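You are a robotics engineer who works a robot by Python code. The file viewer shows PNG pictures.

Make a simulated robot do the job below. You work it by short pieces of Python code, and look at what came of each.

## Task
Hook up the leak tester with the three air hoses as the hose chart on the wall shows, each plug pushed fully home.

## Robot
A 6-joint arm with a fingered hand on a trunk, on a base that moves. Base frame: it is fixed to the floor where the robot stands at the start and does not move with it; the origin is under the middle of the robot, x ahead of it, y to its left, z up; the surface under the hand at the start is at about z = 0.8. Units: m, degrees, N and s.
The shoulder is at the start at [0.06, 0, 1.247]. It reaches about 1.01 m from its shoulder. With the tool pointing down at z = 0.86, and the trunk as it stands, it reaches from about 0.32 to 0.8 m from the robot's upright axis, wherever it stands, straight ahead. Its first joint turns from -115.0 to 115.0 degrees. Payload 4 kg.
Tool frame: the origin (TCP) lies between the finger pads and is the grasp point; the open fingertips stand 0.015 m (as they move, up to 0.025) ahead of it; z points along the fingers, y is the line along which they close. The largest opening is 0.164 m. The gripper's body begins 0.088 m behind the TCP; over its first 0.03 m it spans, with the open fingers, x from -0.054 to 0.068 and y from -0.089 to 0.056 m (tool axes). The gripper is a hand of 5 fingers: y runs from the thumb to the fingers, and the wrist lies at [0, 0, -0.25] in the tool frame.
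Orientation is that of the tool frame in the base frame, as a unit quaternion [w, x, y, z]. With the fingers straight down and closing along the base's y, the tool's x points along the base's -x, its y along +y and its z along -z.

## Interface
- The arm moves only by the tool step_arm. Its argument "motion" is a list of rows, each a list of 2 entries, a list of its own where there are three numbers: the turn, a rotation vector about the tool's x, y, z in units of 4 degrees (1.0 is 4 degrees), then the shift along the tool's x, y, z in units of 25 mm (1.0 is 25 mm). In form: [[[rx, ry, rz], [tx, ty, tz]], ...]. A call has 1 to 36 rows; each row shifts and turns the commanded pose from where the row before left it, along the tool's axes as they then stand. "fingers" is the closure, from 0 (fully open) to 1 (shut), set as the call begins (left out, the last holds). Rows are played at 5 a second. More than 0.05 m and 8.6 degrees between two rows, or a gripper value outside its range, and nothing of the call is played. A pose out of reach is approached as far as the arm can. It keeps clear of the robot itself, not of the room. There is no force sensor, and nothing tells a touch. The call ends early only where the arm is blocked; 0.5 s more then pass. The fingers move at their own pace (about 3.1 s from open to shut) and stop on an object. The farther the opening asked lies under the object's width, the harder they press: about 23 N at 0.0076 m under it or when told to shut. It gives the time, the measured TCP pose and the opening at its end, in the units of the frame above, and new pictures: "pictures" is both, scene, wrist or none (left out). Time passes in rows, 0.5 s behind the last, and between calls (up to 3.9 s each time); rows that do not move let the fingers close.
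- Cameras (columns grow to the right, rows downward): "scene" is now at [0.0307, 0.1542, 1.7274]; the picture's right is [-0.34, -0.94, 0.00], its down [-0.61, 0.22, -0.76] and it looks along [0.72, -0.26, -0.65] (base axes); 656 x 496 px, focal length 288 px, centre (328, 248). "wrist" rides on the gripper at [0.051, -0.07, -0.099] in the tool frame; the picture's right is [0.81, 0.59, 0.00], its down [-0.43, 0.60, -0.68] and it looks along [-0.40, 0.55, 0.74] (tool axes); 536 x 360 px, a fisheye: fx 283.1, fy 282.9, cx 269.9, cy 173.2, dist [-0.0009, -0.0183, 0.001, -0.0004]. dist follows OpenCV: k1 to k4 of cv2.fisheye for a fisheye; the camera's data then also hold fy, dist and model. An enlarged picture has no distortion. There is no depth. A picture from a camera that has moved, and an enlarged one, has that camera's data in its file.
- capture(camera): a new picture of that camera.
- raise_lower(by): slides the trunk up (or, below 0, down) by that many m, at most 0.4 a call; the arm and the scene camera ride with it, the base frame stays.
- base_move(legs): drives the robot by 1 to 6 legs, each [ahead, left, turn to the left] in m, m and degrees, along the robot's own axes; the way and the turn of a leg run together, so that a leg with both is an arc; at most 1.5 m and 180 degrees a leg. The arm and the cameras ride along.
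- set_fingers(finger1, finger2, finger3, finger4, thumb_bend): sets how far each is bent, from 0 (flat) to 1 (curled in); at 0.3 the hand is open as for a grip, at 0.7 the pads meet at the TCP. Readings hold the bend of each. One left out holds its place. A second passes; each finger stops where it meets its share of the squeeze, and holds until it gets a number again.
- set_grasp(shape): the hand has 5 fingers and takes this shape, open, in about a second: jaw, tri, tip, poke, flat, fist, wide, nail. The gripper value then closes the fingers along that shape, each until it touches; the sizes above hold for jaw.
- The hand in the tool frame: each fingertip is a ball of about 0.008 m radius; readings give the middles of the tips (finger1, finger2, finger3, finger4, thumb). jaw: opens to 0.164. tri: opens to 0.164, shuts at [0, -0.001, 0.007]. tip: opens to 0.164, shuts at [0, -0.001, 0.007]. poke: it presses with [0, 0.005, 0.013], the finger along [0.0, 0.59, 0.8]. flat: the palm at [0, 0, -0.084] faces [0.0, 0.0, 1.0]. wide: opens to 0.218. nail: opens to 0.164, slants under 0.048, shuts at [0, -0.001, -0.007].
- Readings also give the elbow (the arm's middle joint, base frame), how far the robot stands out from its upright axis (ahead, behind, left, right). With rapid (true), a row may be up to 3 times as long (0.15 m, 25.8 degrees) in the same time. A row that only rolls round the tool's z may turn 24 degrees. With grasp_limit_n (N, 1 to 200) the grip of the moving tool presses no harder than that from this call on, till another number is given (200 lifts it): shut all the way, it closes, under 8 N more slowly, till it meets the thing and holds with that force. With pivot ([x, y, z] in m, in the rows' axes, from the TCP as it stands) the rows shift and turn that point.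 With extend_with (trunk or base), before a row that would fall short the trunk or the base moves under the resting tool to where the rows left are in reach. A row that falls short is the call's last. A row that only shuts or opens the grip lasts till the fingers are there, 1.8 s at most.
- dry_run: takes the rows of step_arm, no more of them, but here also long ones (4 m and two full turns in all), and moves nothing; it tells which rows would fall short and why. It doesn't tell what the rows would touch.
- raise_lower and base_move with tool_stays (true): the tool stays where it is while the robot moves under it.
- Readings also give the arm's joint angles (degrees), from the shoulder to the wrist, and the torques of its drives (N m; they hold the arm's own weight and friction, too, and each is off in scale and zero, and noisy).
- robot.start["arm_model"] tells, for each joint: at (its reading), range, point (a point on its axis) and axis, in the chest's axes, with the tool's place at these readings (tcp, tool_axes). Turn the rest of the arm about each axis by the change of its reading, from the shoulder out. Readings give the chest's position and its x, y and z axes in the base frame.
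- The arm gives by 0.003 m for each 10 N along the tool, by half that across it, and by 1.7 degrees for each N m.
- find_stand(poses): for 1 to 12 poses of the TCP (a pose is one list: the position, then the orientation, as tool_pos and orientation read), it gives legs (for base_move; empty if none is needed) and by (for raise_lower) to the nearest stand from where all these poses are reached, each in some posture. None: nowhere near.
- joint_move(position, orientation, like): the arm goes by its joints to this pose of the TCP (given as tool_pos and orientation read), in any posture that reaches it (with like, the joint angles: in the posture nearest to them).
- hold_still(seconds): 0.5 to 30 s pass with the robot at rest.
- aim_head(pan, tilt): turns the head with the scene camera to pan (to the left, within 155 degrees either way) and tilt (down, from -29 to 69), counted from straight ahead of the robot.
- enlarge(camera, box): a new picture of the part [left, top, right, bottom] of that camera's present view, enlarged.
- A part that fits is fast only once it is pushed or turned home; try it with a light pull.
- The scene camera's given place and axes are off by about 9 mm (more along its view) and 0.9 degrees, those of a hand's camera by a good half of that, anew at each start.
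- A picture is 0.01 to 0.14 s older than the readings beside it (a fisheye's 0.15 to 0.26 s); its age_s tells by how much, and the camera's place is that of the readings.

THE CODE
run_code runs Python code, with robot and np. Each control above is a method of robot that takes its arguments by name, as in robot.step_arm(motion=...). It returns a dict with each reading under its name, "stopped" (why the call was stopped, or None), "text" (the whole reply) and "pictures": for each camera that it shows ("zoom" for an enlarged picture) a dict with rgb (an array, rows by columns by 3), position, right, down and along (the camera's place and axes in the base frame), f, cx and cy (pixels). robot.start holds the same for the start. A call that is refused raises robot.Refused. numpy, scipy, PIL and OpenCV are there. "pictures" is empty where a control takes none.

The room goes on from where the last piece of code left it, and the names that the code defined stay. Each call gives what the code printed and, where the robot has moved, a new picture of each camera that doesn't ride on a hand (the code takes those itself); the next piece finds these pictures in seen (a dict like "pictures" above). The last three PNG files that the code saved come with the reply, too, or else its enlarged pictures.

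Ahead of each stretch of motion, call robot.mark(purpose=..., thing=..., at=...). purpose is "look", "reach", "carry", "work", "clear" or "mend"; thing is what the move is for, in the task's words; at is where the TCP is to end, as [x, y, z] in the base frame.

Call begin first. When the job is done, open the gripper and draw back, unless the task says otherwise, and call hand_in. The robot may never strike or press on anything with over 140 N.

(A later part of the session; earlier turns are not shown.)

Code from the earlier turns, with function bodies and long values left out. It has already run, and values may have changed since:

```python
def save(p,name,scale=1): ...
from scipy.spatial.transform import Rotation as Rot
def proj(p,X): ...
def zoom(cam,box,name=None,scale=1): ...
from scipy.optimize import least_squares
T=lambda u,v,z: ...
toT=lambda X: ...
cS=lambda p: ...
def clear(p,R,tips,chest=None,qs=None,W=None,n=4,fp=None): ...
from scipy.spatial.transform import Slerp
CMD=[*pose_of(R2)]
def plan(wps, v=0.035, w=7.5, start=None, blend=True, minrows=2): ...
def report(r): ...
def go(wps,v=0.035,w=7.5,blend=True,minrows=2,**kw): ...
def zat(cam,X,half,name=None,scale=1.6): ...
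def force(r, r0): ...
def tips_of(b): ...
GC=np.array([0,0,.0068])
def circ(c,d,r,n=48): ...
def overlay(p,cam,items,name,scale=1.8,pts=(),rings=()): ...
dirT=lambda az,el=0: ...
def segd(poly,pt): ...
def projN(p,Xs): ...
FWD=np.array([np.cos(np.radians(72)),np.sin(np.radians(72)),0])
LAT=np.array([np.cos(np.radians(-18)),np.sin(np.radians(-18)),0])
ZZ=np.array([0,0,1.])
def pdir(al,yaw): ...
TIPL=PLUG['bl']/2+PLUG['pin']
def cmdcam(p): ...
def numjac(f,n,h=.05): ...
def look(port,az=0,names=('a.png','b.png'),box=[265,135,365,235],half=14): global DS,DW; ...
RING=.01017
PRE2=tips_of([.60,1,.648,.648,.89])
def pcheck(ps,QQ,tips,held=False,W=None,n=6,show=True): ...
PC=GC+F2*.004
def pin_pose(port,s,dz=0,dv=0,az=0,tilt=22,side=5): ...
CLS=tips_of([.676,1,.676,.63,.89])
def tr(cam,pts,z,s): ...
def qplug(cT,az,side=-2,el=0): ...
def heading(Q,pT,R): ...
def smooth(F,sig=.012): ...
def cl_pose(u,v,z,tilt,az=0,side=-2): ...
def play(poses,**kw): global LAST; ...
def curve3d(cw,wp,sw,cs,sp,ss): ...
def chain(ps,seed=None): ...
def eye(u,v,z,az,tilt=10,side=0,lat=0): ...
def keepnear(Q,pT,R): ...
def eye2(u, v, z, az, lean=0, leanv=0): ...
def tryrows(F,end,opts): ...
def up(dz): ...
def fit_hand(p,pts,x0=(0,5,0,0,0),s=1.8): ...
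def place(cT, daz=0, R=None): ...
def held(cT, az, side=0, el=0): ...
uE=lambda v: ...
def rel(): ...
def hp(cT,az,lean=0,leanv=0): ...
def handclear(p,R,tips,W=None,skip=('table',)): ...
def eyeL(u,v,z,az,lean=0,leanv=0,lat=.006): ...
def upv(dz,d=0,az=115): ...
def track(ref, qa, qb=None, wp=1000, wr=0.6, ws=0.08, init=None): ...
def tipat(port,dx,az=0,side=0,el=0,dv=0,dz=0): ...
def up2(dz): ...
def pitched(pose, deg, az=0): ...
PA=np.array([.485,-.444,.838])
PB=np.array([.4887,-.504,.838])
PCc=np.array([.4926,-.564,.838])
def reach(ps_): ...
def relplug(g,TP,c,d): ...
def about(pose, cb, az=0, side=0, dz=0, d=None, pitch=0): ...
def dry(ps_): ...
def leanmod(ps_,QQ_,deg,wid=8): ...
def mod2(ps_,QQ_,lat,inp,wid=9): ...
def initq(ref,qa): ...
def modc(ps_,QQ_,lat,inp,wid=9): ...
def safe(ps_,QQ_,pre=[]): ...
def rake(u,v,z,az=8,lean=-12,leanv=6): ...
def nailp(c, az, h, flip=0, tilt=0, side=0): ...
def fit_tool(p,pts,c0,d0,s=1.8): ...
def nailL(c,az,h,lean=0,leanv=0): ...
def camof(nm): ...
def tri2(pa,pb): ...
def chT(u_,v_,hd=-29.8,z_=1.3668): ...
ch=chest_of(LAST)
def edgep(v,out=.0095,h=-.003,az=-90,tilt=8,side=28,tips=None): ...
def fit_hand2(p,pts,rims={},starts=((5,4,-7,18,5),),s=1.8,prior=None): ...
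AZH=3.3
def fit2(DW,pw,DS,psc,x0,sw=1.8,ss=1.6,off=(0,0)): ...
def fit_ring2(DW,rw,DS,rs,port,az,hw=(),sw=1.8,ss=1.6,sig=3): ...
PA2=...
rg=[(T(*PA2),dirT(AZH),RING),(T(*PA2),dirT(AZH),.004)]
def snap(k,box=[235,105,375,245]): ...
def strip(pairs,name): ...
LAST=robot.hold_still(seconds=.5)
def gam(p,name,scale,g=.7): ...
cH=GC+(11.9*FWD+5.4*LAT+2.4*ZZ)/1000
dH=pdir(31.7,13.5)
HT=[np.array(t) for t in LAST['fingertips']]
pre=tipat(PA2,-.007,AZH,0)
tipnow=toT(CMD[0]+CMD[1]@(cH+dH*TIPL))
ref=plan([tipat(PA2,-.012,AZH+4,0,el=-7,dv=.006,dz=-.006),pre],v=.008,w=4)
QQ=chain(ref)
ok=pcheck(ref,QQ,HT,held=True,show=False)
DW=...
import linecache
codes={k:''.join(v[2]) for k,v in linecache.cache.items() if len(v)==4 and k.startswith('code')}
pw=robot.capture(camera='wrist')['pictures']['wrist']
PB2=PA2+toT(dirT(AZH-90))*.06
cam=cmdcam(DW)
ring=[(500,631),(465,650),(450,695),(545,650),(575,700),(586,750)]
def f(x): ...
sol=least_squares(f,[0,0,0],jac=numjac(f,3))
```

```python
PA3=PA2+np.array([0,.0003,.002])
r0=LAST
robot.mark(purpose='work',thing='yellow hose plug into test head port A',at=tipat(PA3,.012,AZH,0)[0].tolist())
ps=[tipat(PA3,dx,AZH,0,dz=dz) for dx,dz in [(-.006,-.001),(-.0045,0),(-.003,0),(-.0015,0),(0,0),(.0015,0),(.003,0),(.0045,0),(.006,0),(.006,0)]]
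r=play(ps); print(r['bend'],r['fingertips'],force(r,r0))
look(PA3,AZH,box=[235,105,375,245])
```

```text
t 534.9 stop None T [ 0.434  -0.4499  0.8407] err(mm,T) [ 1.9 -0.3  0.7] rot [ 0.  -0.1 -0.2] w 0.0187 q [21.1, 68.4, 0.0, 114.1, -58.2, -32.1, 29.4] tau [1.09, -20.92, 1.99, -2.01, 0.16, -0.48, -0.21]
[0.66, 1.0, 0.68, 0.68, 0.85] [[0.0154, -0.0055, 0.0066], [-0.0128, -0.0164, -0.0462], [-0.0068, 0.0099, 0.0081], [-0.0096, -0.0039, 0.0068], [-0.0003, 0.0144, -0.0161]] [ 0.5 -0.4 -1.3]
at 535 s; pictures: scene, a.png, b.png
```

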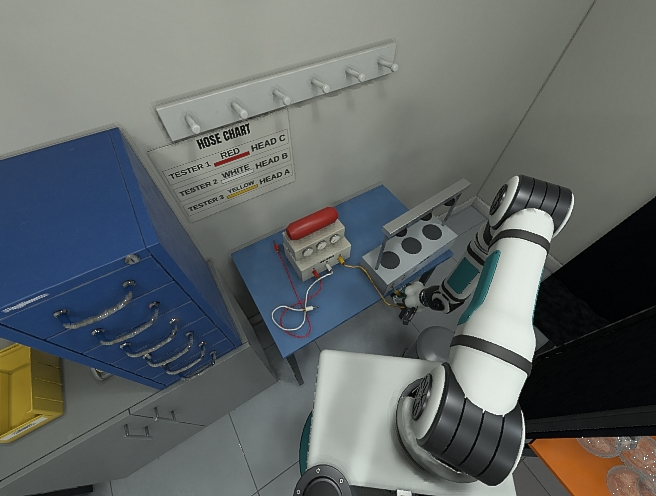

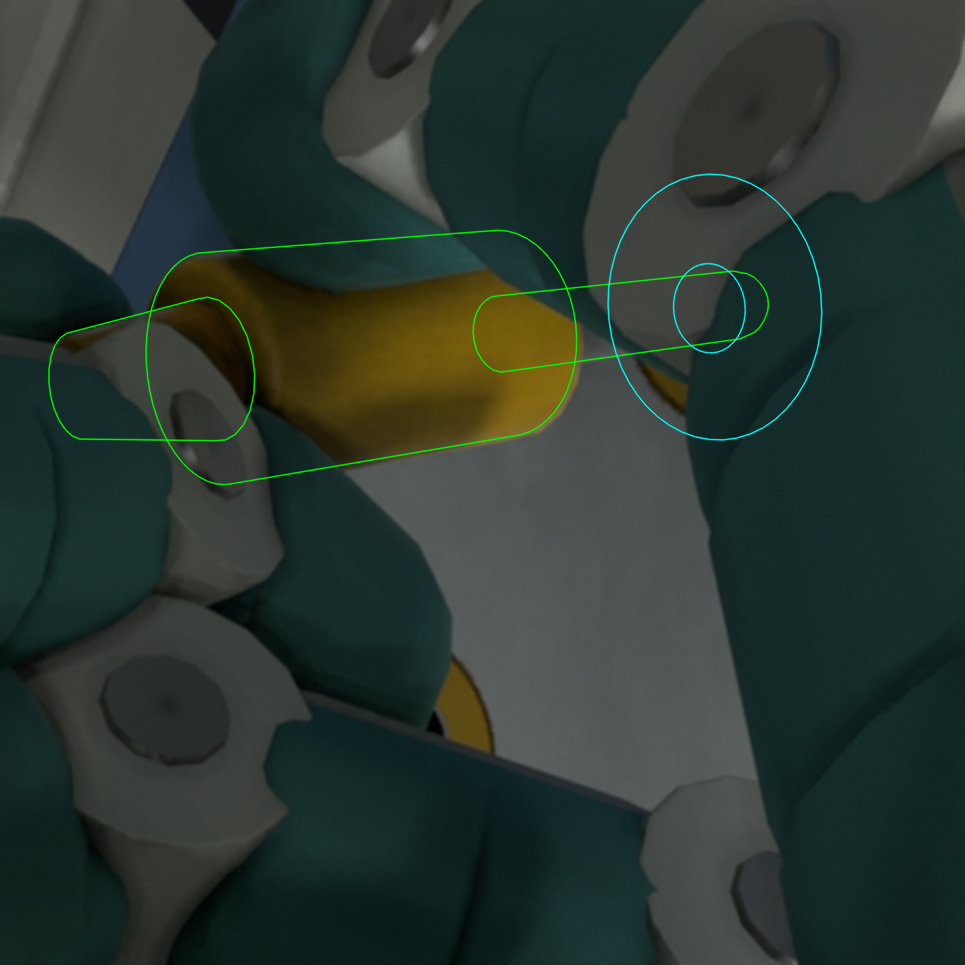

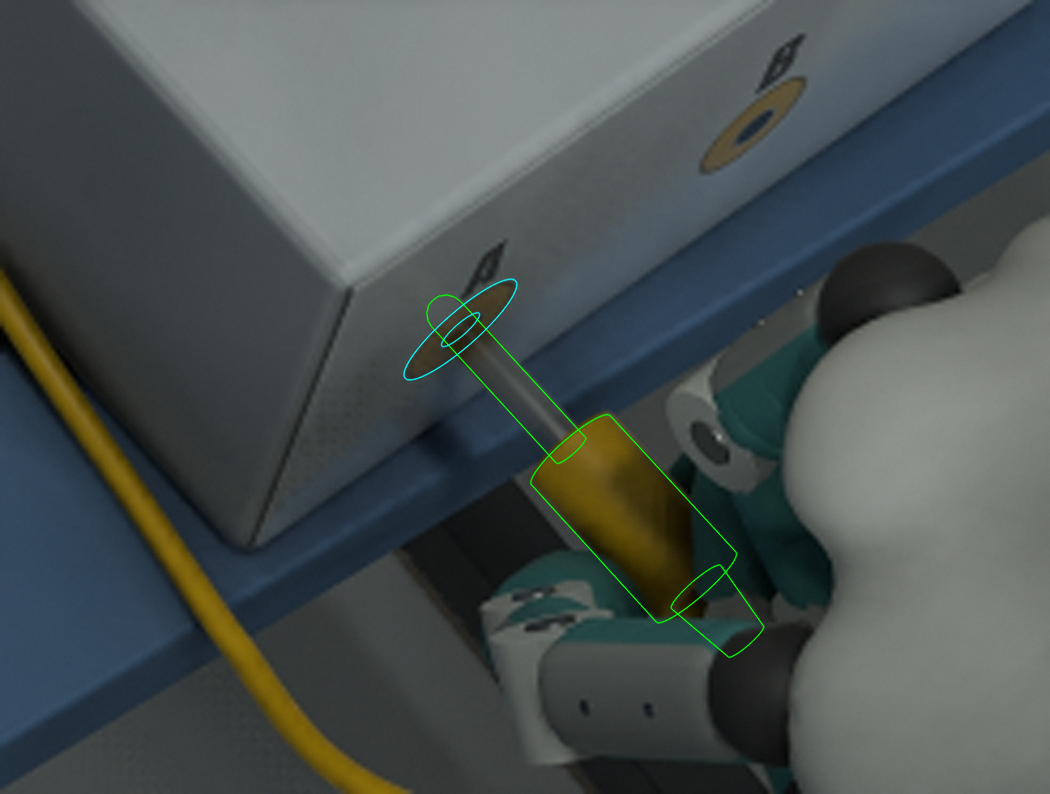

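```python
ps=[tipat(PA3,dx,AZH,0) for dx in (.008,.010,.012,.014,.016,.016)]
r=play(ps); print(r['bend'],r['fingertips'],force(r,r0))
look(PA3,AZH,box=[235,105,375,245])
```

```text
t 536.6 stop None T [ 0.4426 -0.4499  0.8396] err(mm,T) [ 0.5 -0.8 -0.4] rot [ 0.1 -0.  -0.3] w 0.019 q [19.9, 68.4, 0.0, 113.4, -57.9, -31.7, 30.7] tau [0.25, -22.04, 2.14, -2.5, 0.11, -1.09, -0.28]
[0.65, 1.0, 0.68, 0.67, 0.81] [[0.0168, -0.0054, 0.0071], [-0.0128, -0.0164, -0.0462], [-0.0084, 0.0091, 0.0079], [-0.0107, -0.005, 0.0076], [0.0002, 0.0134, -0.0155]] [2.5 0.1 0.3]
at 537 s; pictures: scene, a.png, b.png
```

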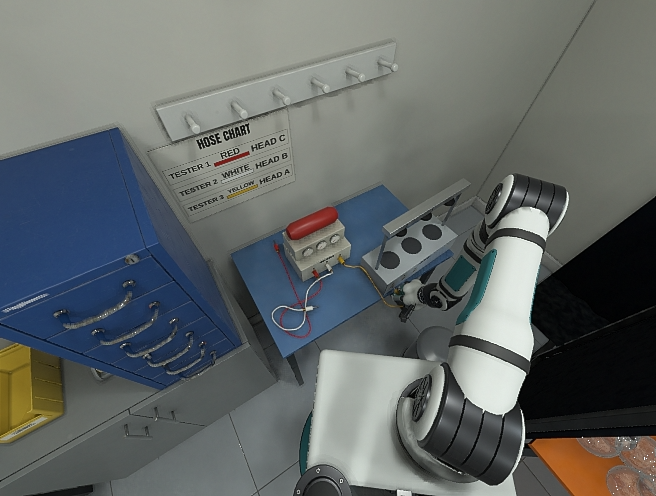

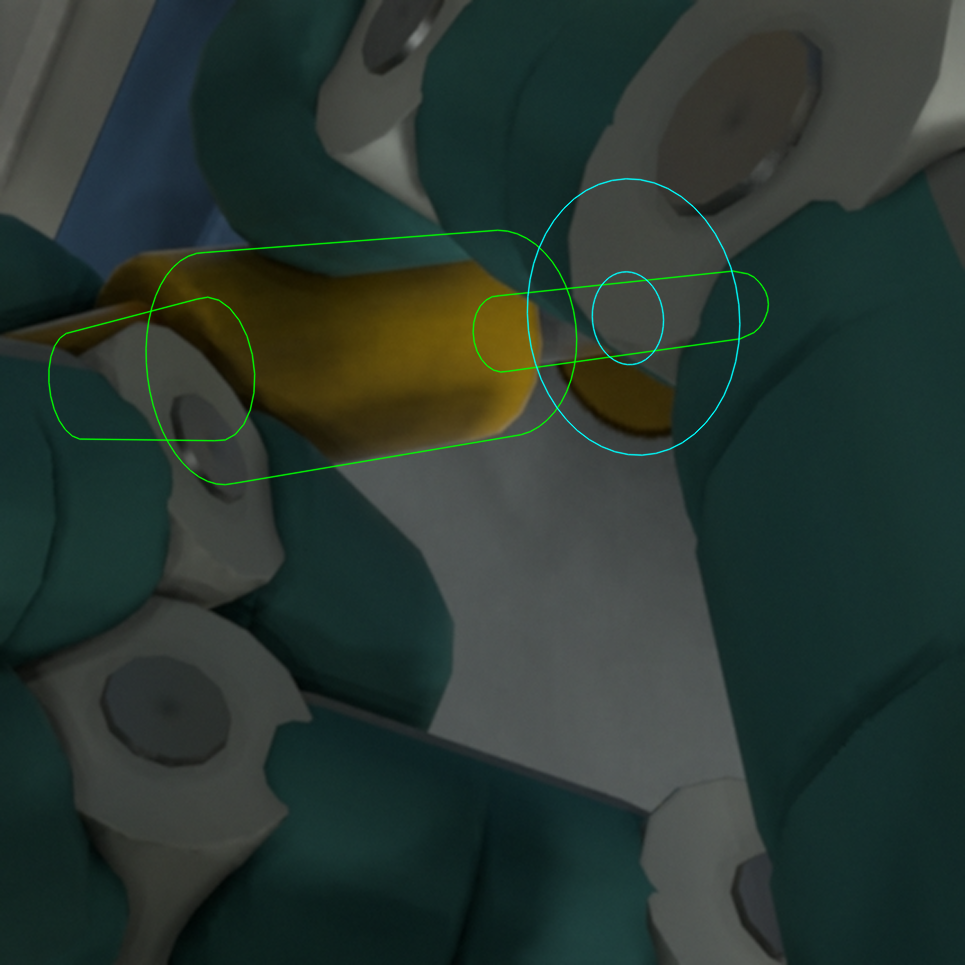

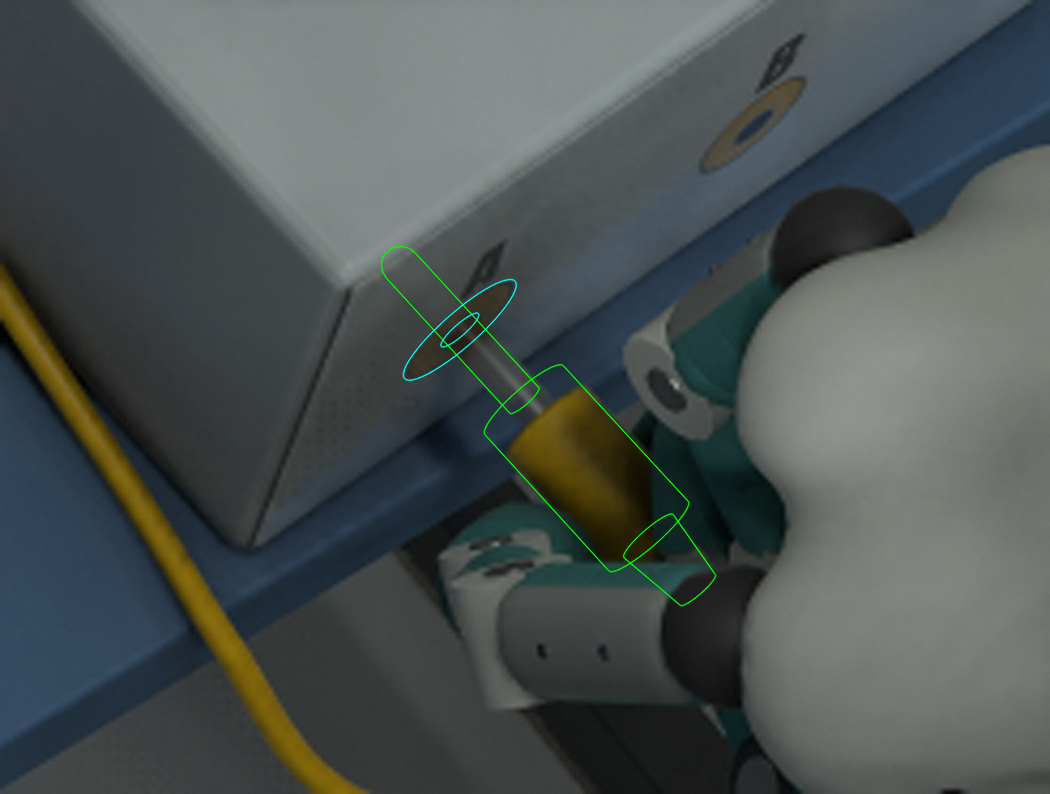

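```python
dep=.0115
c_in=T(*PA3)+dirT(AZH)*(dep-TIPL); d_in=dirT(AZH)
s0=.0302-dep+.037
print(toT(CMD[1][:,2]), toT(CMD[1][:,0]), 'PC',PC,toT(CMD[0]+CMD[1]@PC)-PA3)
for tl,sd in[(22,5),(22,-5),(25,0),(28,5)]:
    pp_=pin_pose(PA3,s0,az=AZH,tilt=tl,side=sd)
    print(tl,sd,'rot',np.degrees(toT(Rot.from_matrix(pp_[1]@CMD[1].T).as_rotvec())).round(1),'shift',(toT(pp_[0]-CMD[0])*1000).round(1))
    QQ=chain([pp_]); print(QQ.round(0))
    for s_ in(.04,.025): print(clear(*pin_pose(PA3,s_,az=AZH,tilt=tl,side=sd),CLS,ch,QQ[-1],n=4)[2])
for k in [120,121,126,135,136,137,138,139,140,151]:
    for ln in codes['code%d'%k].split('\n'):
        if 'pin_pose' in ln or 'set_fingers' in ln: print(k,ln[:220])
print(np.array(PRE2),np.array(CLS))
```

```text
[ 0.5101  0.0294 -0.8596] [0.429  0.8575 0.2839] PC [0.0024 0.0032 0.0068] [-0.0363 -0.0039 -0.0025]
22 5 rot [ 5.5  9.1 -1.6] shift [-18.6   0.5   3.5]
[[ 19.  66.   0. 112. -78. -22.  55.]]
[('f2/head', 29), ('f3/head', 34), ('f1/head', 34), ('f5/head', 38)]
[('f2/head', 14), ('f3/head', 19), ('f1/head', 19), ('f5/head', 23)]
22 -5 rot [-4.5  8.4 -2.4] shift [-18.7   1.3   3.5]
[[ 16.  65.   0. 117. -41. -24.  18.]]
[('f2/head', 29), ('f3/head', 34), ('f1/head', 34), ('f5/head', 38)]
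[('f2/head', 14), ('f3/head', 19), ('f1/head', 19), ('f5/head', 23)]
25 0 rot [ 0.7  5.8 -2. ] shift [-18.9   0.9   3.2]
[[ 19.  66.   0. 115. -58. -26.  33.]]
[('f2/head', 31), ('f3/head', 34), ('f1/head', 34), ('f5/head', 40)]
[('f2/head', 16), ('f3/head', 19), ('f1/head', 19), ('f5/head', 25)]
28 5 rot [ 5.9  3.2 -1.8] shift [-19.1   0.5   2.8]
[[ 22.  67.   0. 113. -73. -28.  47.]]
[('f3/head', 34), ('f1/head', 34), ('f2/head', 34), ('f3/table', 41)]
[('f3/head', 19), ('f1/head', 19), ('f2/head', 19), ('f5/head', 27)]
120 def pin_pose(port,s,dz=0,dv=0,az=0,tilt=22,side=5):
120         g=pin_pose(P2s,s,tilt=tilt); q,e,c=clear(*g,CLS,ch,qn,n=4); print(tilt,s,q.round(0),c)
120 g=pin_pose(P2s,.053,tilt=22)
121 g=pin_pose(P2s,.053,dz=.0005,tilt=22)
121 robot.mark(purpose='work',thing='white hose plug into tester port 2',at=pin_pose(P2s,.029,tilt=22)[0].tolist())
121 r=robot.set_fingers(finger1=.61,finger3=.655,finger4=.63); LAST=r
126 robot.mark(purpose='work',thing='white hose plug into tester port 2',at=pin_pose(P2s,.03,tilt=12,side=7)[0].tolist())
135 g=pin_pose(P2s,.0515,dz=.0003,tilt=22,side=7)
136 r=robot.set_fingers(finger1=.70,finger3=.70); LAST=r; print(force(r,rfree),r['fingertips'])
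136 r=go([pin_pose(P2s,.038,dz=0,dv=.0003,tilt=22,side=7)],v=.003); print(force(r,rfree),r['fingertips'])
137 g=pin_pose(P2s,.025,dz=-.0003,dv=-.0006,tilt=22,side=7); print(clear(*g,CLS,chest_of(LAST),LAST['joint angles'])[2])
138 g=pin_pose(P2s,.0235,dz=.0012,dv=.0006,tilt=22,side=7)
139 g=pin_pose(P2s,.0165,dz=.0022,dv=.0013,tilt=22,side=7)
140 r=go([pin_pose(P2s,.0135,dz=.0022,dv=.002,tilt=22,side=7)],v=.0015,minrows=3); print(force(r,rfree),r['fingertips'])
140 r=go([pin_pose(P2s,.043,dz=.0005,dv=.0003,tilt=22,side=7)],v=.006); print(force(r,rfree),r['fingertips'])
151     for nm,g in(('Y2',gp([*cY2,ZT+.0102],aY2,tilt=5,side=-1,lat=.007,back=.001)),('Y1',gp([*cY1,ZT+.0102],aY1,tilt=5,side=-1,lat=.007,back=.001)),('p3',ppose(PORT['3']+[.012,0,0],side=-4,c=GC+LAT*.007,d=pdir(6,0))),('A',
[[ 0.0281 -0.0091  0.0065]
 [-0.0129 -0.0178 -0.051 ]
 [-0.0113  0.0155  0.0065]
 [-0.0182 -0.0059  0.0065]
 [-0.      0.015  -0.026 ]] [[ 0.0125 -0.0041  0.0065]
 [-0.0129 -0.0178 -0.051 ]
 [-0.0077  0.0106  0.0065]
 [-0.0219 -0.0071  0.0065]
 [-0.      0.015  -0.026 ]]
at 537 s; pictures: none, as the robot has not moved
```

```python
robot.mark(purpose='reach',thing='yellow plug: ferrule behind the barrel',at=pin_pose(PA3,s0,az=AZH,tilt=22,side=0)[0].tolist())
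LAST=robot.set_fingers(finger1=.605,finger3=.655,finger4=.635,thumb_bend=.89); print(LAST['bend'],LAST['fingertips']); report(LAST)
DW=zoom('wrist',[235,105,375,245]); overlay(DW,cmdcam(DW),[(c_in,d_in)],'a.png',rings=[(T(*PA3),dirT(AZH),RING)])
DS=zat('scene',T(*PA3)-dirT(AZH)*.015,14); overlay(DS,cS(DS),[(c_in,d_in)],'b.png',scale=1.6,rings=[(T(*PA3),dirT(AZH),RING)])
```

```text
[0.63, 1.0, 0.65, 0.65, 0.85] [[0.0221, -0.0076, 0.0074], [-0.0129, -0.0156, -0.0477], [-0.0111, 0.0131, 0.0073], [-0.0172, -0.0065, 0.0075], [0.0004, 0.0166, -0.0196]]
t 537.9 stop None T [ 0.443  -0.4497  0.8397] err(mm,T) [ 1.  -0.6 -0.3] rot [-0.1 -0.1 -0.3] w 0.0257 q [19.8, 68.4, 0.0, 113.5, -57.9, -31.8, 30.6] tau [1.24, -21.43, 2.14, -1.84, 0.12, -0.51, -0.25]
at 538 s; pictures: scene, a.png, b.png
```

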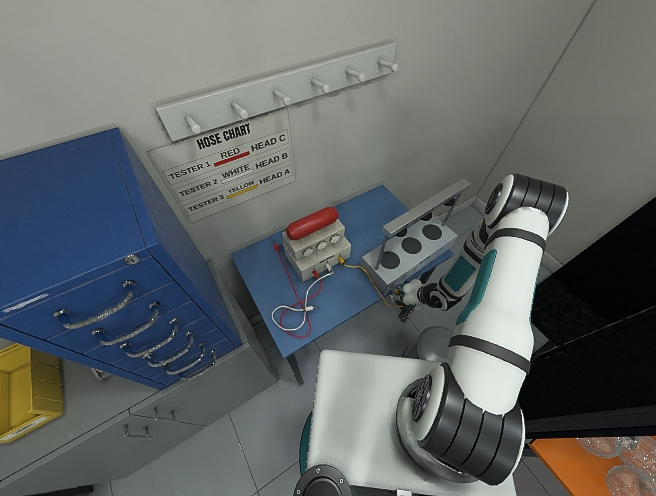

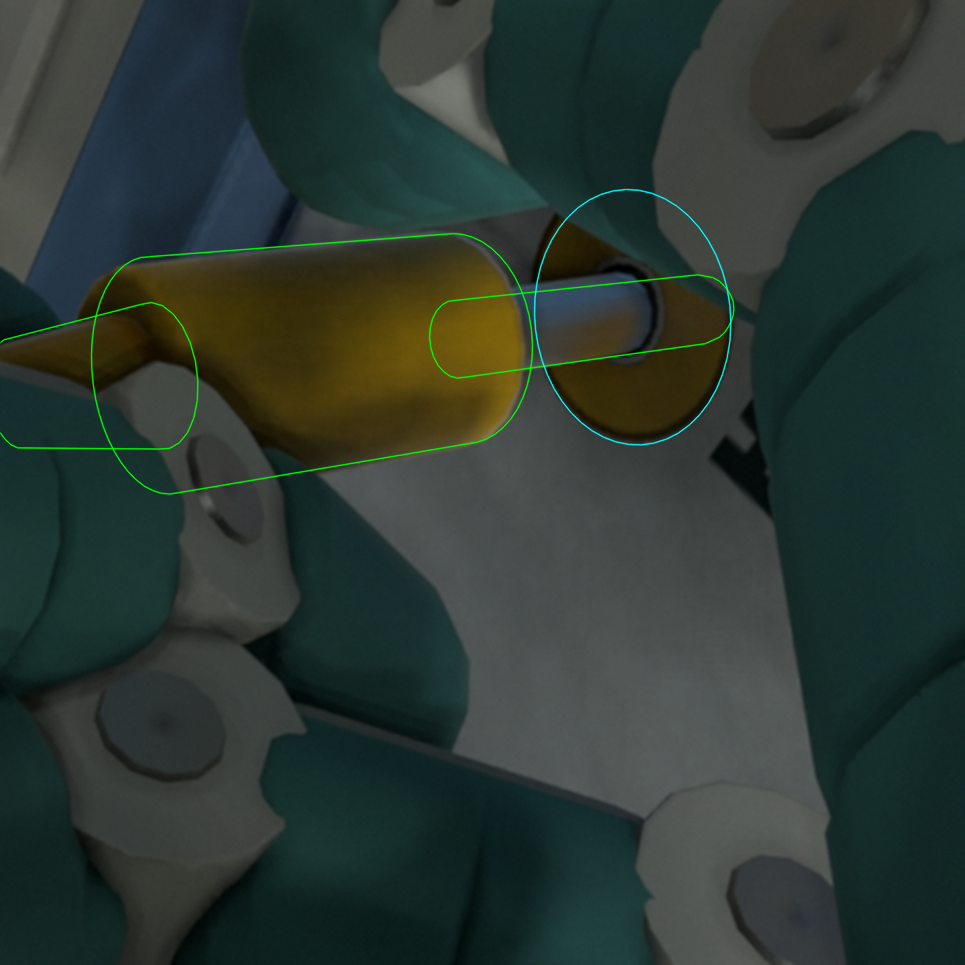

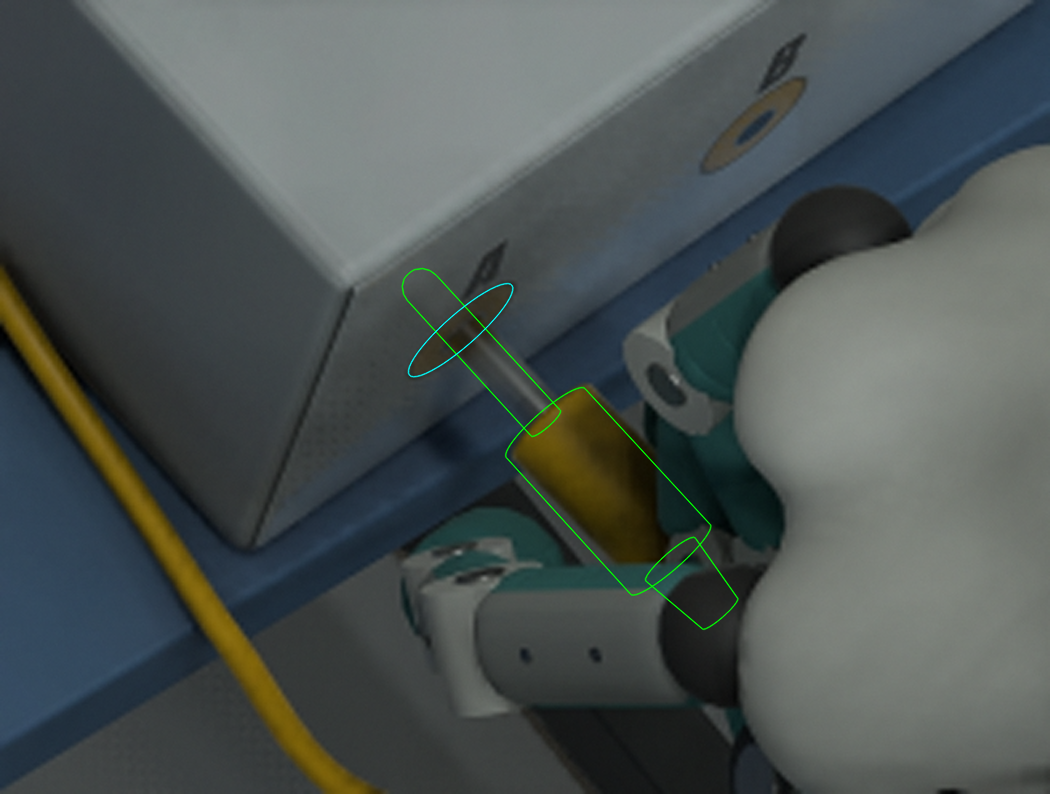

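```python
pp_=pin_pose(PA3,s0,dz=-.0005,dv=-.0005,az=AZH,tilt=22,side=0)
sl=Slerp([0,1],Rot.from_matrix([CMD[1],pp_[1]]))
ps=plan([((CMD[0]+pp_[0])/2+np.array([0,0,.002]),sl(.5).as_matrix()),pp_],v=.006,w=3); QQ=chain(ps)
TP=[np.array(t) for t in tips_of([.605,1,.655,.635,.89])]; print(np.array(TP).round(4)); TP[1]=PRE2[1]; TP[4]=PRE2[4]
ok=pcheck(ps,QQ,TP); print(QQ[::2].round(0))
lft=dirT(AZH+90)
for p_ in [tuple(CMD)]+ps:
    o=[]
    for i in(0,2,3,4):
        t_=p_[0]+p_[1]@TP[i]-c_in; ax=t_@d_in; o.append((round(ax*1000),round(t_@lft*1000,1),round(t_[2]*1000,1)))
    print(o)
pw=robot.capture(camera='wrist')['pictures']['wrist']; save(pw,'c.png',2)
DS=zat('scene',T(*PA3)-dirT(AZH)*.05,30,'b.png')
```

```text
[[ 0.027  -0.0088  0.0065]
 [-0.0129 -0.0178 -0.051 ]
 [-0.0104  0.0143  0.0065]
 [-0.0209 -0.0068  0.0065]
 [-0.      0.015  -0.026 ]]
5 rows [('f1/head', (29, 0)), ('f3/table', (39, 0)), ('f3/discA', (69, 0)), ('f1/postL', (104, 0)), ('f3/discB', (116, 0)), ('palm/padA', (134, 3))]
qmin [ 18.  65.   0. 114. -58. -31.  31.] qmax [ 20.  68.   0. 115. -58. -22.  36.]
[[0.44, -0.449, 0.841], [0.426, -0.449, 0.843]]
every row is in reach
[[ 20.  68.   0. 114. -58. -31.  31.]
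 [ 18.  66.   0. 115. -58. -26.  34.]
 [ 18.  65.   0. 115. -58. -22.  36.]]
[(-1, np.float64(25.4), np.float64(-0.3)), (-3, np.float64(-18.5), np.float64(-1.2)), (-23, np.float64(-15.6), np.float64(-13.1)), (-14, np.float64(-10.3), np.float64(30.0))]
[(-3, np.float64(25.5), np.float64(0.3)), (-5, np.float64(-18.4), np.float64(-0.6)), (-25, np.float64(-15.4), np.float64(-12.2)), (-15, np.float64(-10.2), np.float64(30.8))]
[(-7, np.float64(25.8), np.float64(1.7)), (-9, np.float64(-18.1), np.float64(0.7)), (-30, np.float64(-14.8), np.float64(-10.2)), (-19, np.float64(-9.9), np.float64(32.4))]
[(-13, np.float64(26.1), np.float64(2.3)), (-15, np.float64(-17.8), np.float64(1.1)), (-36, np.float64(-14.2), np.float64(-8.8)), (-23, np.float64(-9.7), np.float64(33.3))]
[(-17, np.float64(26.4), np.float64(1.8)), (-20, np.float64(-17.5), np.float64(0.6)), (-42, np.float64(-13.7), np.float64(-8.4)), (-27, np.float64(-9.4), np.float64(33.1))]
[(-19, np.float64(26.5), np.float64(1.6)), (-22, np.float64(-17.3), np.float64(0.3)), (-44, np.float64(-13.4), np.float64(-8.4)), (-28, np.float64(-9.3), np.float64(33.0))]
at 538 s; pictures: scene, c.png, b.png
```

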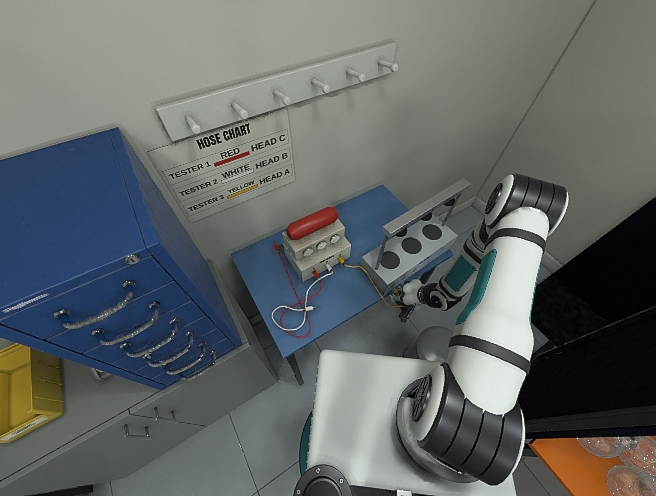

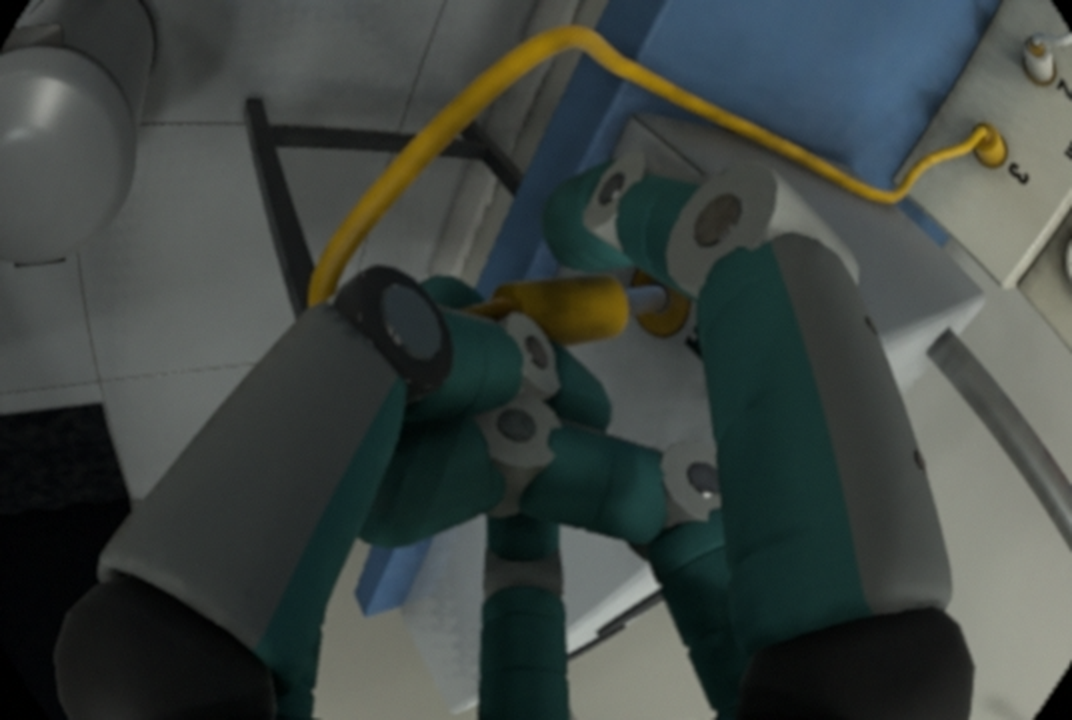

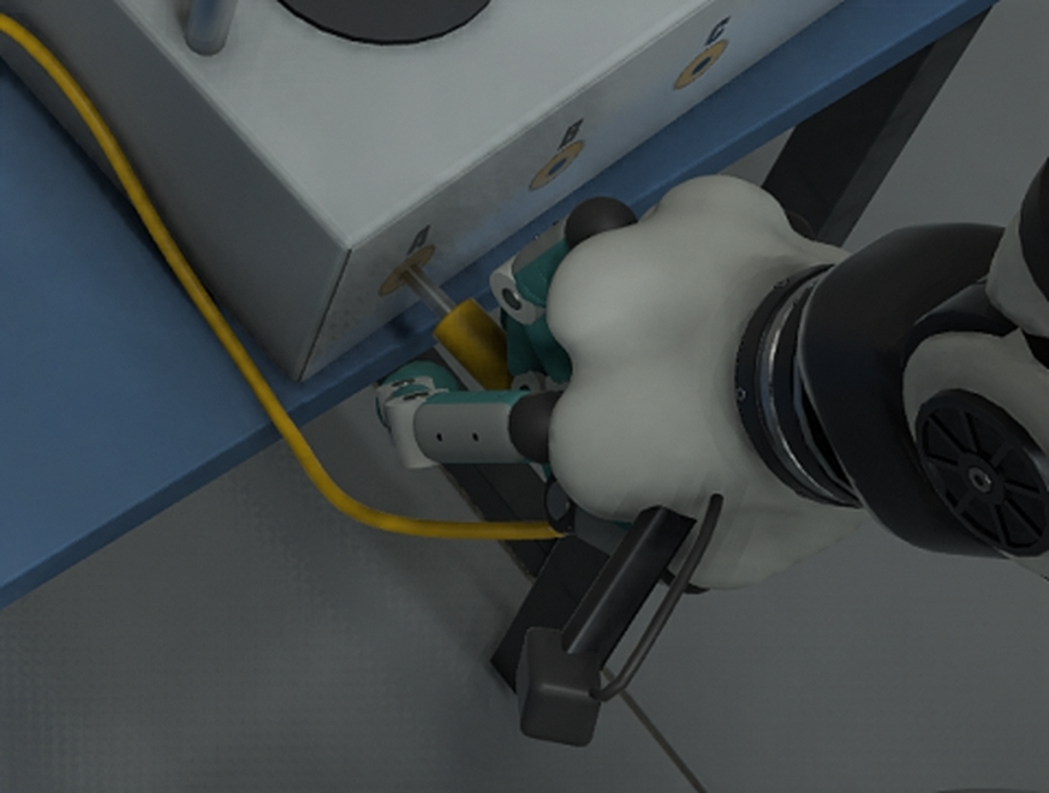

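```python
m1_=(CMD[0]+(pp_[0]-CMD[0])*.2+dirT(AZH-90)*.0025+np.array([0,0,.001]),sl(.2).as_matrix()); m2_=(CMD[0]+(pp_[0]-CMD[0])*.8+dirT(AZH-90)*.0025+np.array([0,0,.001]),sl(.8).as_matrix())
ps=plan([m1_,m2_,pp_],v=.006,w=3)
r0=play(ps,grasp_limit_n=200); print(r0['bend'],r0['fingertips'])
DW=zoom('wrist',[235,105,375,245]); overlay(DW,cmdcam(DW),[(c_in,d_in)],'a.png',rings=[(T(*PA3),dirT(AZH),RING)])
DS=zat('scene',T(*PA3)-dirT(AZH)*.025,14); overlay(DS,cS(DS),[(c_in,d_in)],'b.png',scale=1.6,rings=[(T(*PA3),dirT(AZH),RING)])
```

```text
t 539.6 stop None T [ 0.4244 -0.4479  0.8425] err(mm,T) [ 1.   0.8 -0.5] rot [ 0.1 -0.1 -0. ] w 0.0282 q [17.7, 65.3, 0.0, 114.8, -58.8, -22.3, 36.0] tau [1.25, -21.68, 1.97, -2.29, 0.04, -0.27, -0.19]
[0.6, 1.0, 0.65, 0.63, 0.87] [[0.0268, -0.0086, 0.0062], [-0.0129, -0.0156, -0.0477], [-0.0109, 0.0136, 0.0062], [-0.0206, -0.0066, 0.006], [-0.0007, 0.0163, -0.0161]]
at 540 s; pictures: scene, a.png, b.png
```

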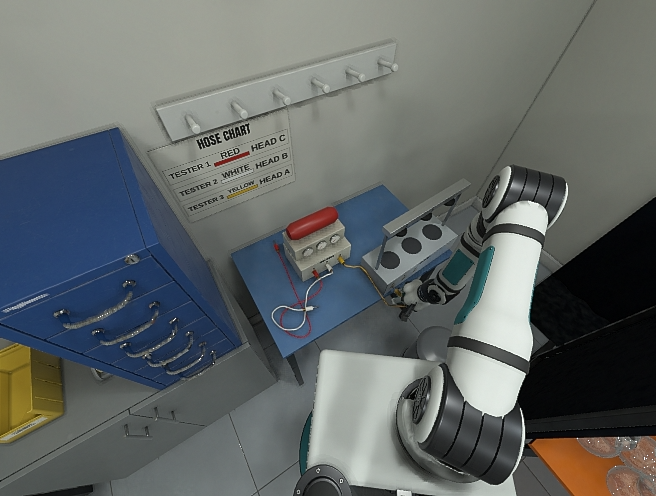

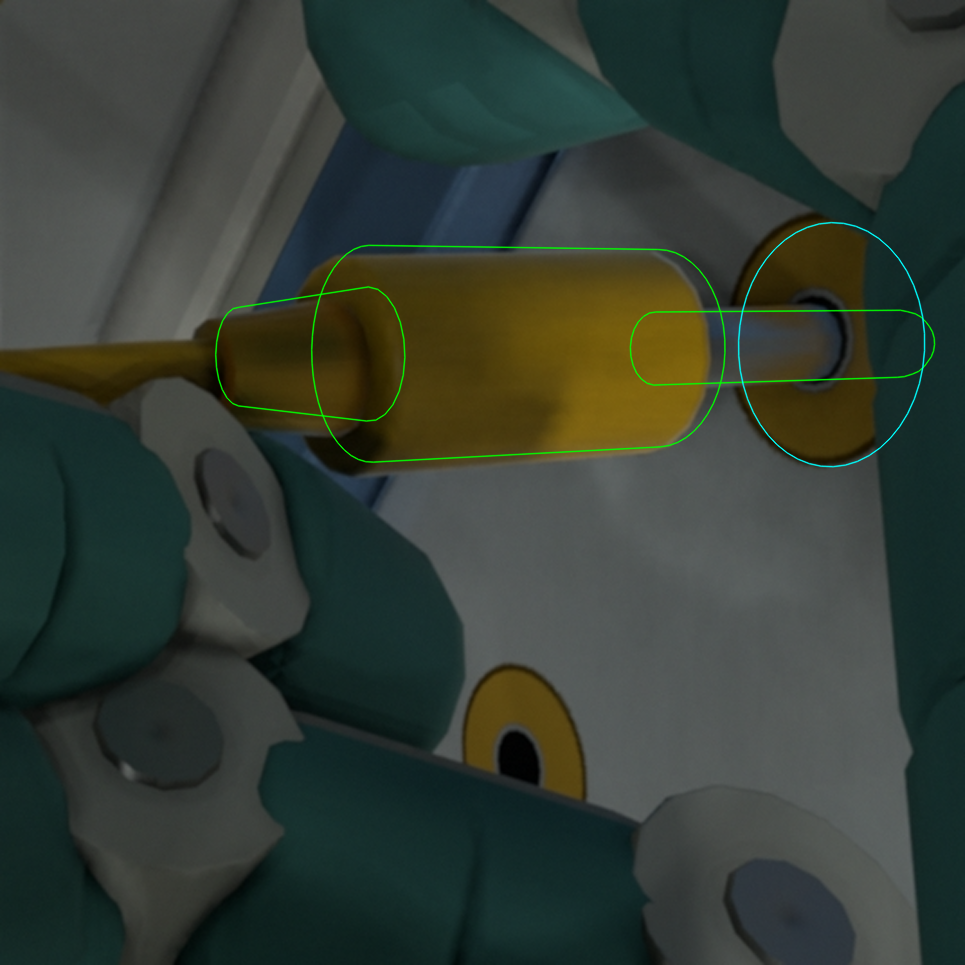

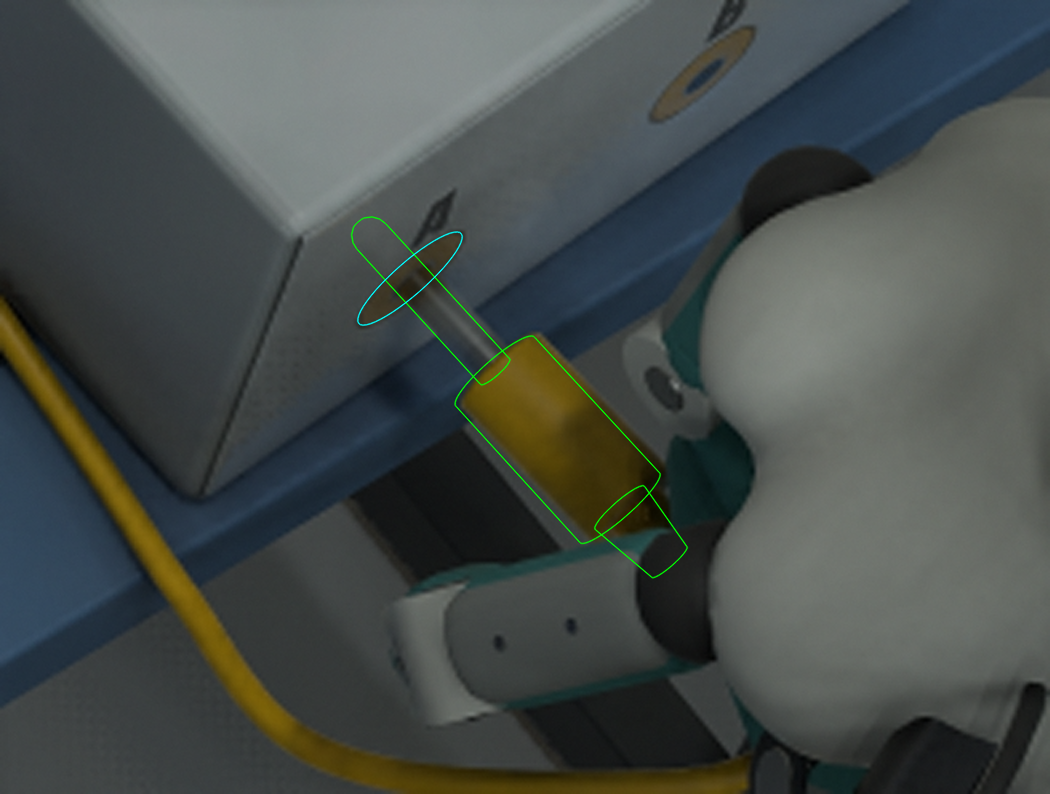

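```python
LAST=robot.set_fingers(finger1=.70,finger3=.70); print(LAST['bend'],LAST['fingertips']); report(LAST); print(force(LAST,r0))
D2=zoom('wrist',[235,105,375,245],'b.png',1.8)
robot.mark(purpose='work',thing='yellow plug: push home in test head port A',at=pin_pose(PA3,.0245,az=AZH,tilt=22,side=0)[0].tolist())
if LAST['bend'][0]>.665 and LAST['bend'][2]>.665:
    ps=[pin_pose(PA3,s_,dz=dz_,dv=-.0008,az=AZH,tilt=22,side=0) for s_,dz_ in zip(np.linspace(s0-.002,.036,9),np.linspace(-.0005,.0005,9))]
    r=play(ps); print(r['bend'],r['fingertips'],force(r,r0))
    DW=zoom('wrist',[235,105,375,245],'a.png',1.8)
    DS=zat('scene',T(*PA3)-dirT(AZH)*.025,14); overlay(DS,cS(DS),[],'c.png',scale=1.6,rings=[(T(*PA3),dirT(AZH),RING)])
```

```text
[0.67, 1.0, 0.69, 0.63, 0.86] [[0.0109, -0.0031, 0.0085], [-0.0129, -0.0156, -0.0477], [-0.0054, 0.0076, 0.0083], [-0.0206, -0.0066, 0.006], [0.0004, 0.0163, -0.0172]]
t 540.9 stop None T [ 0.4243 -0.4482  0.843 ] err(mm,T) [0.9 0.5 0. ] rot [ 0.1 -0.1 -0. ] w 0.0198 q [17.8, 65.2, 0.0, 114.8, -58.9, -22.3, 36.1] tau [1.1, -21.41, 2.01, -1.5, 0.01, -0.29, -0.19]
[-0.5  1.1  1. ]
t 543.1 stop None T [ 0.4369 -0.4478  0.8414] err(mm,T) [-6.2  0.  -2.6] rot [0.2 0.4 0. ] w 0.0196 q [15.5, 65.4, 0.0, 113.4, -59.5, -20.9, 39.1] tau [-4.27, -26.99, 2.07, -6.73, 0.03, -4.1, -0.25]
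[0.69, 1.0, 0.7, 0.63, 0.85] [[0.0079, -0.0059, 0.0063], [-0.0134, -0.0161, -0.0492], [-0.0064, 0.0034, 0.0073], [-0.0206, -0.0066, 0.006], [-0.0004, 0.0157, -0.0191]] [14.7  2.9  4.1]
at 543 s; pictures: scene, b.png, a.png, c.png
```

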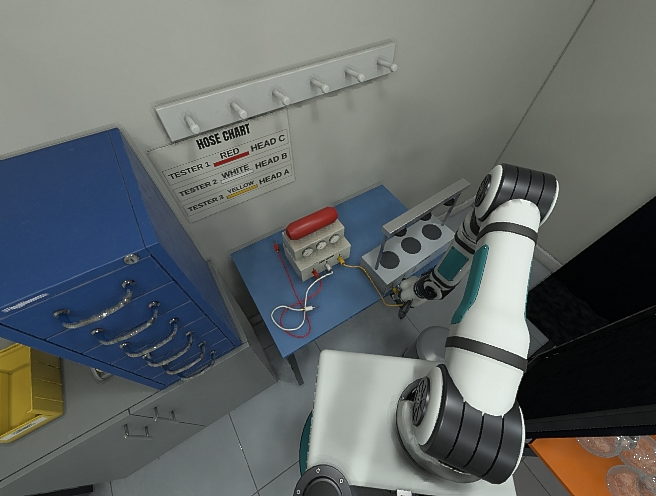

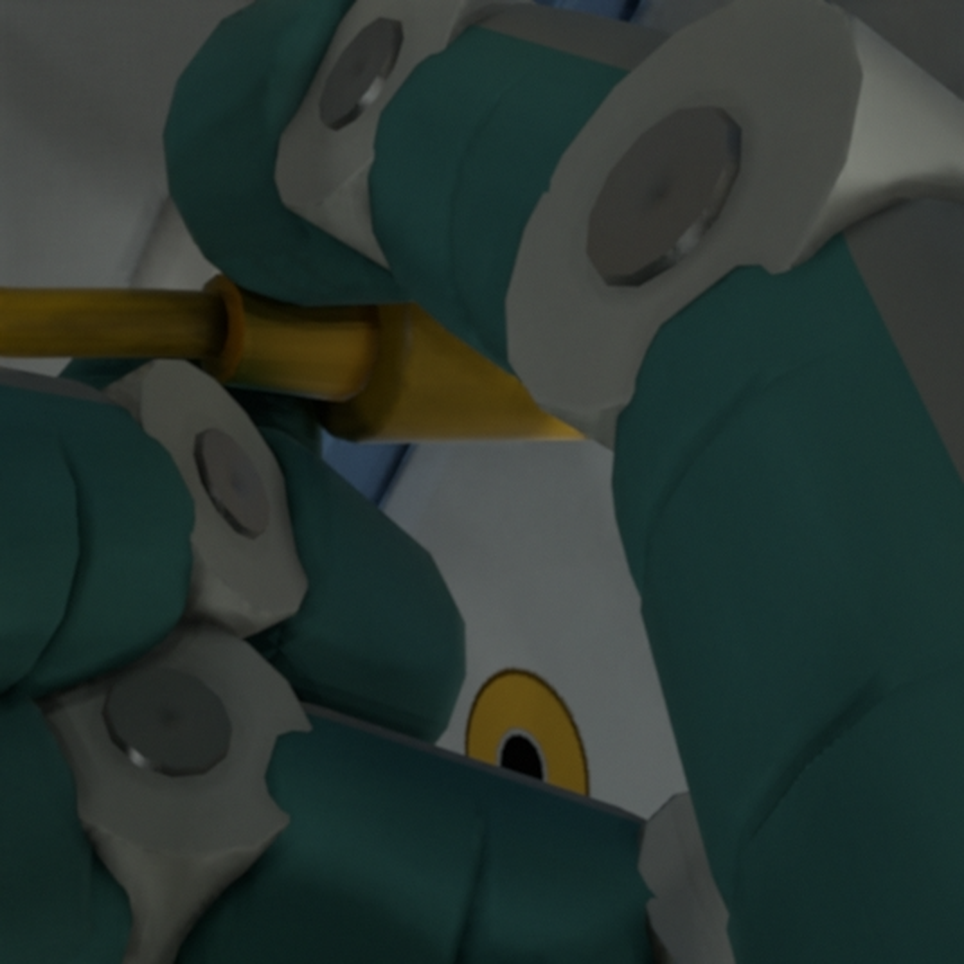

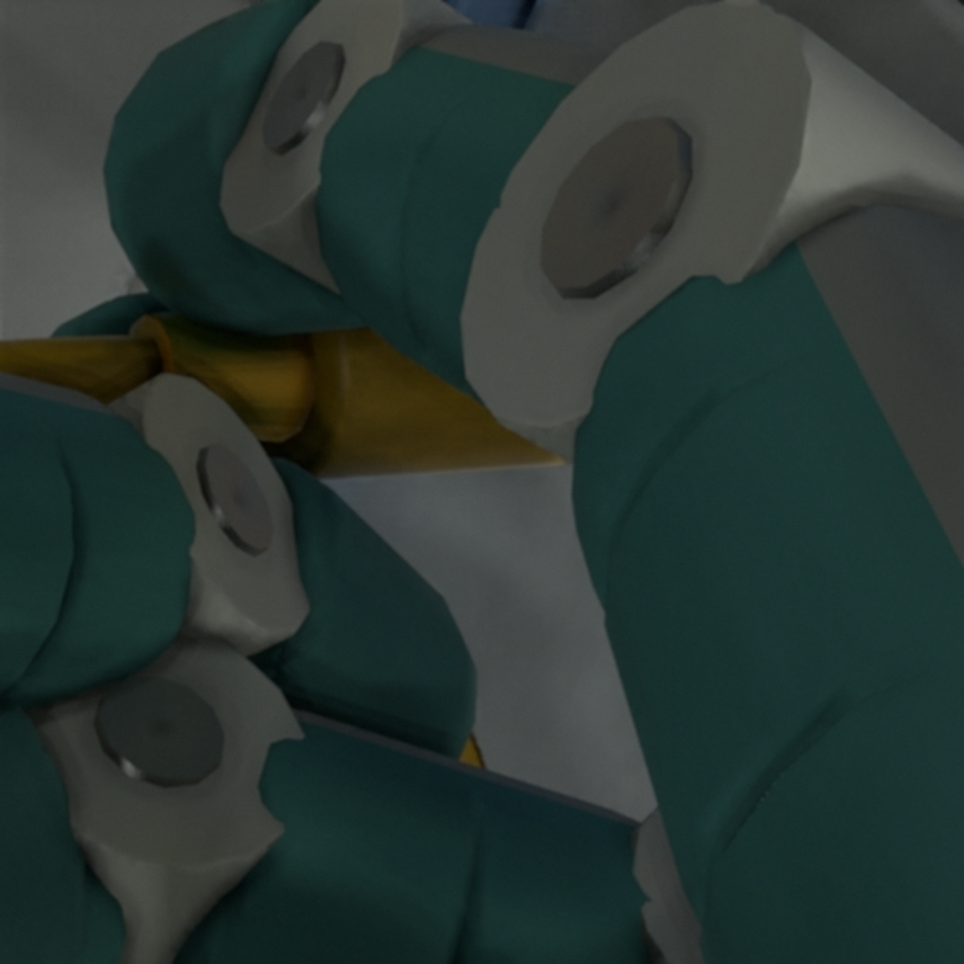

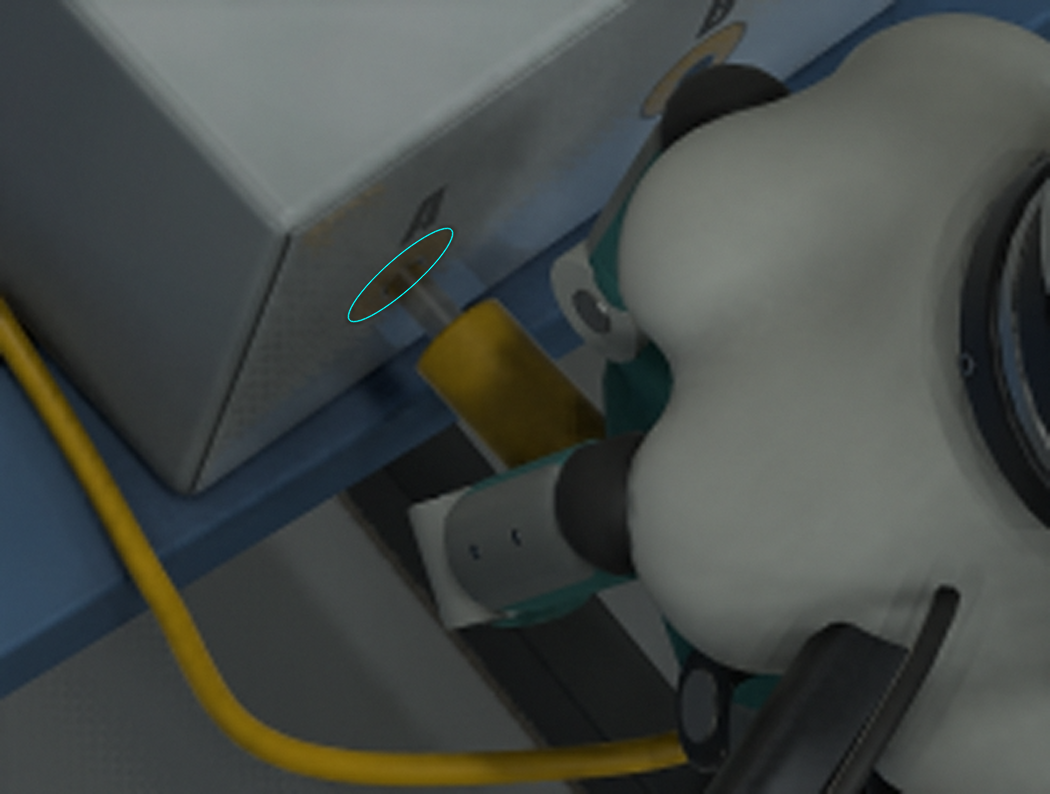

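```python
r=go([pin_pose(PA3,.023,dz=.0025,dv=-.0008,az=AZH,tilt=22,side=0)],v=.003); print(r['bend'],r['fingertips'],force(r,r0))
DW=zoom('wrist',[235,105,375,245],'a.png',1.8)
DS=zat('scene',T(*PA3)-dirT(AZH)*.025,14); overlay(DS,cS(DS),[(T(*PA3)+dirT(AZH)*(.0302-TIPL),dirT(AZH))],'c.png',scale=1.6,rings=[(T(*PA3),dirT(AZH),RING)])
```

```text
t 545.0 stop None T [ 0.4523 -0.4467  0.8438] err(mm,T) [-3.8  0.4 -2.2] rot [0.2 0.3 0. ] w 0.0223 q [13.8, 65.3, 0.0, 112.3, -60.4, -20.4, 42.0] tau [-1.53, -26.33, 1.98, -6.85, 0.14, -3.0, -0.18]
[0.71, 1.0, 0.66, 0.63, 0.88] [[0.0038, -0.0117, 0.0068], [-0.0128, -0.0156, -0.0484], [-0.0077, 0.0107, 0.0089], [-0.0206, -0.0066, 0.006], [-0.0004, 0.0173, -0.0196]] [10.4 -0.2  3.2]
at 545 s; pictures: scene, a.png, c.png
```

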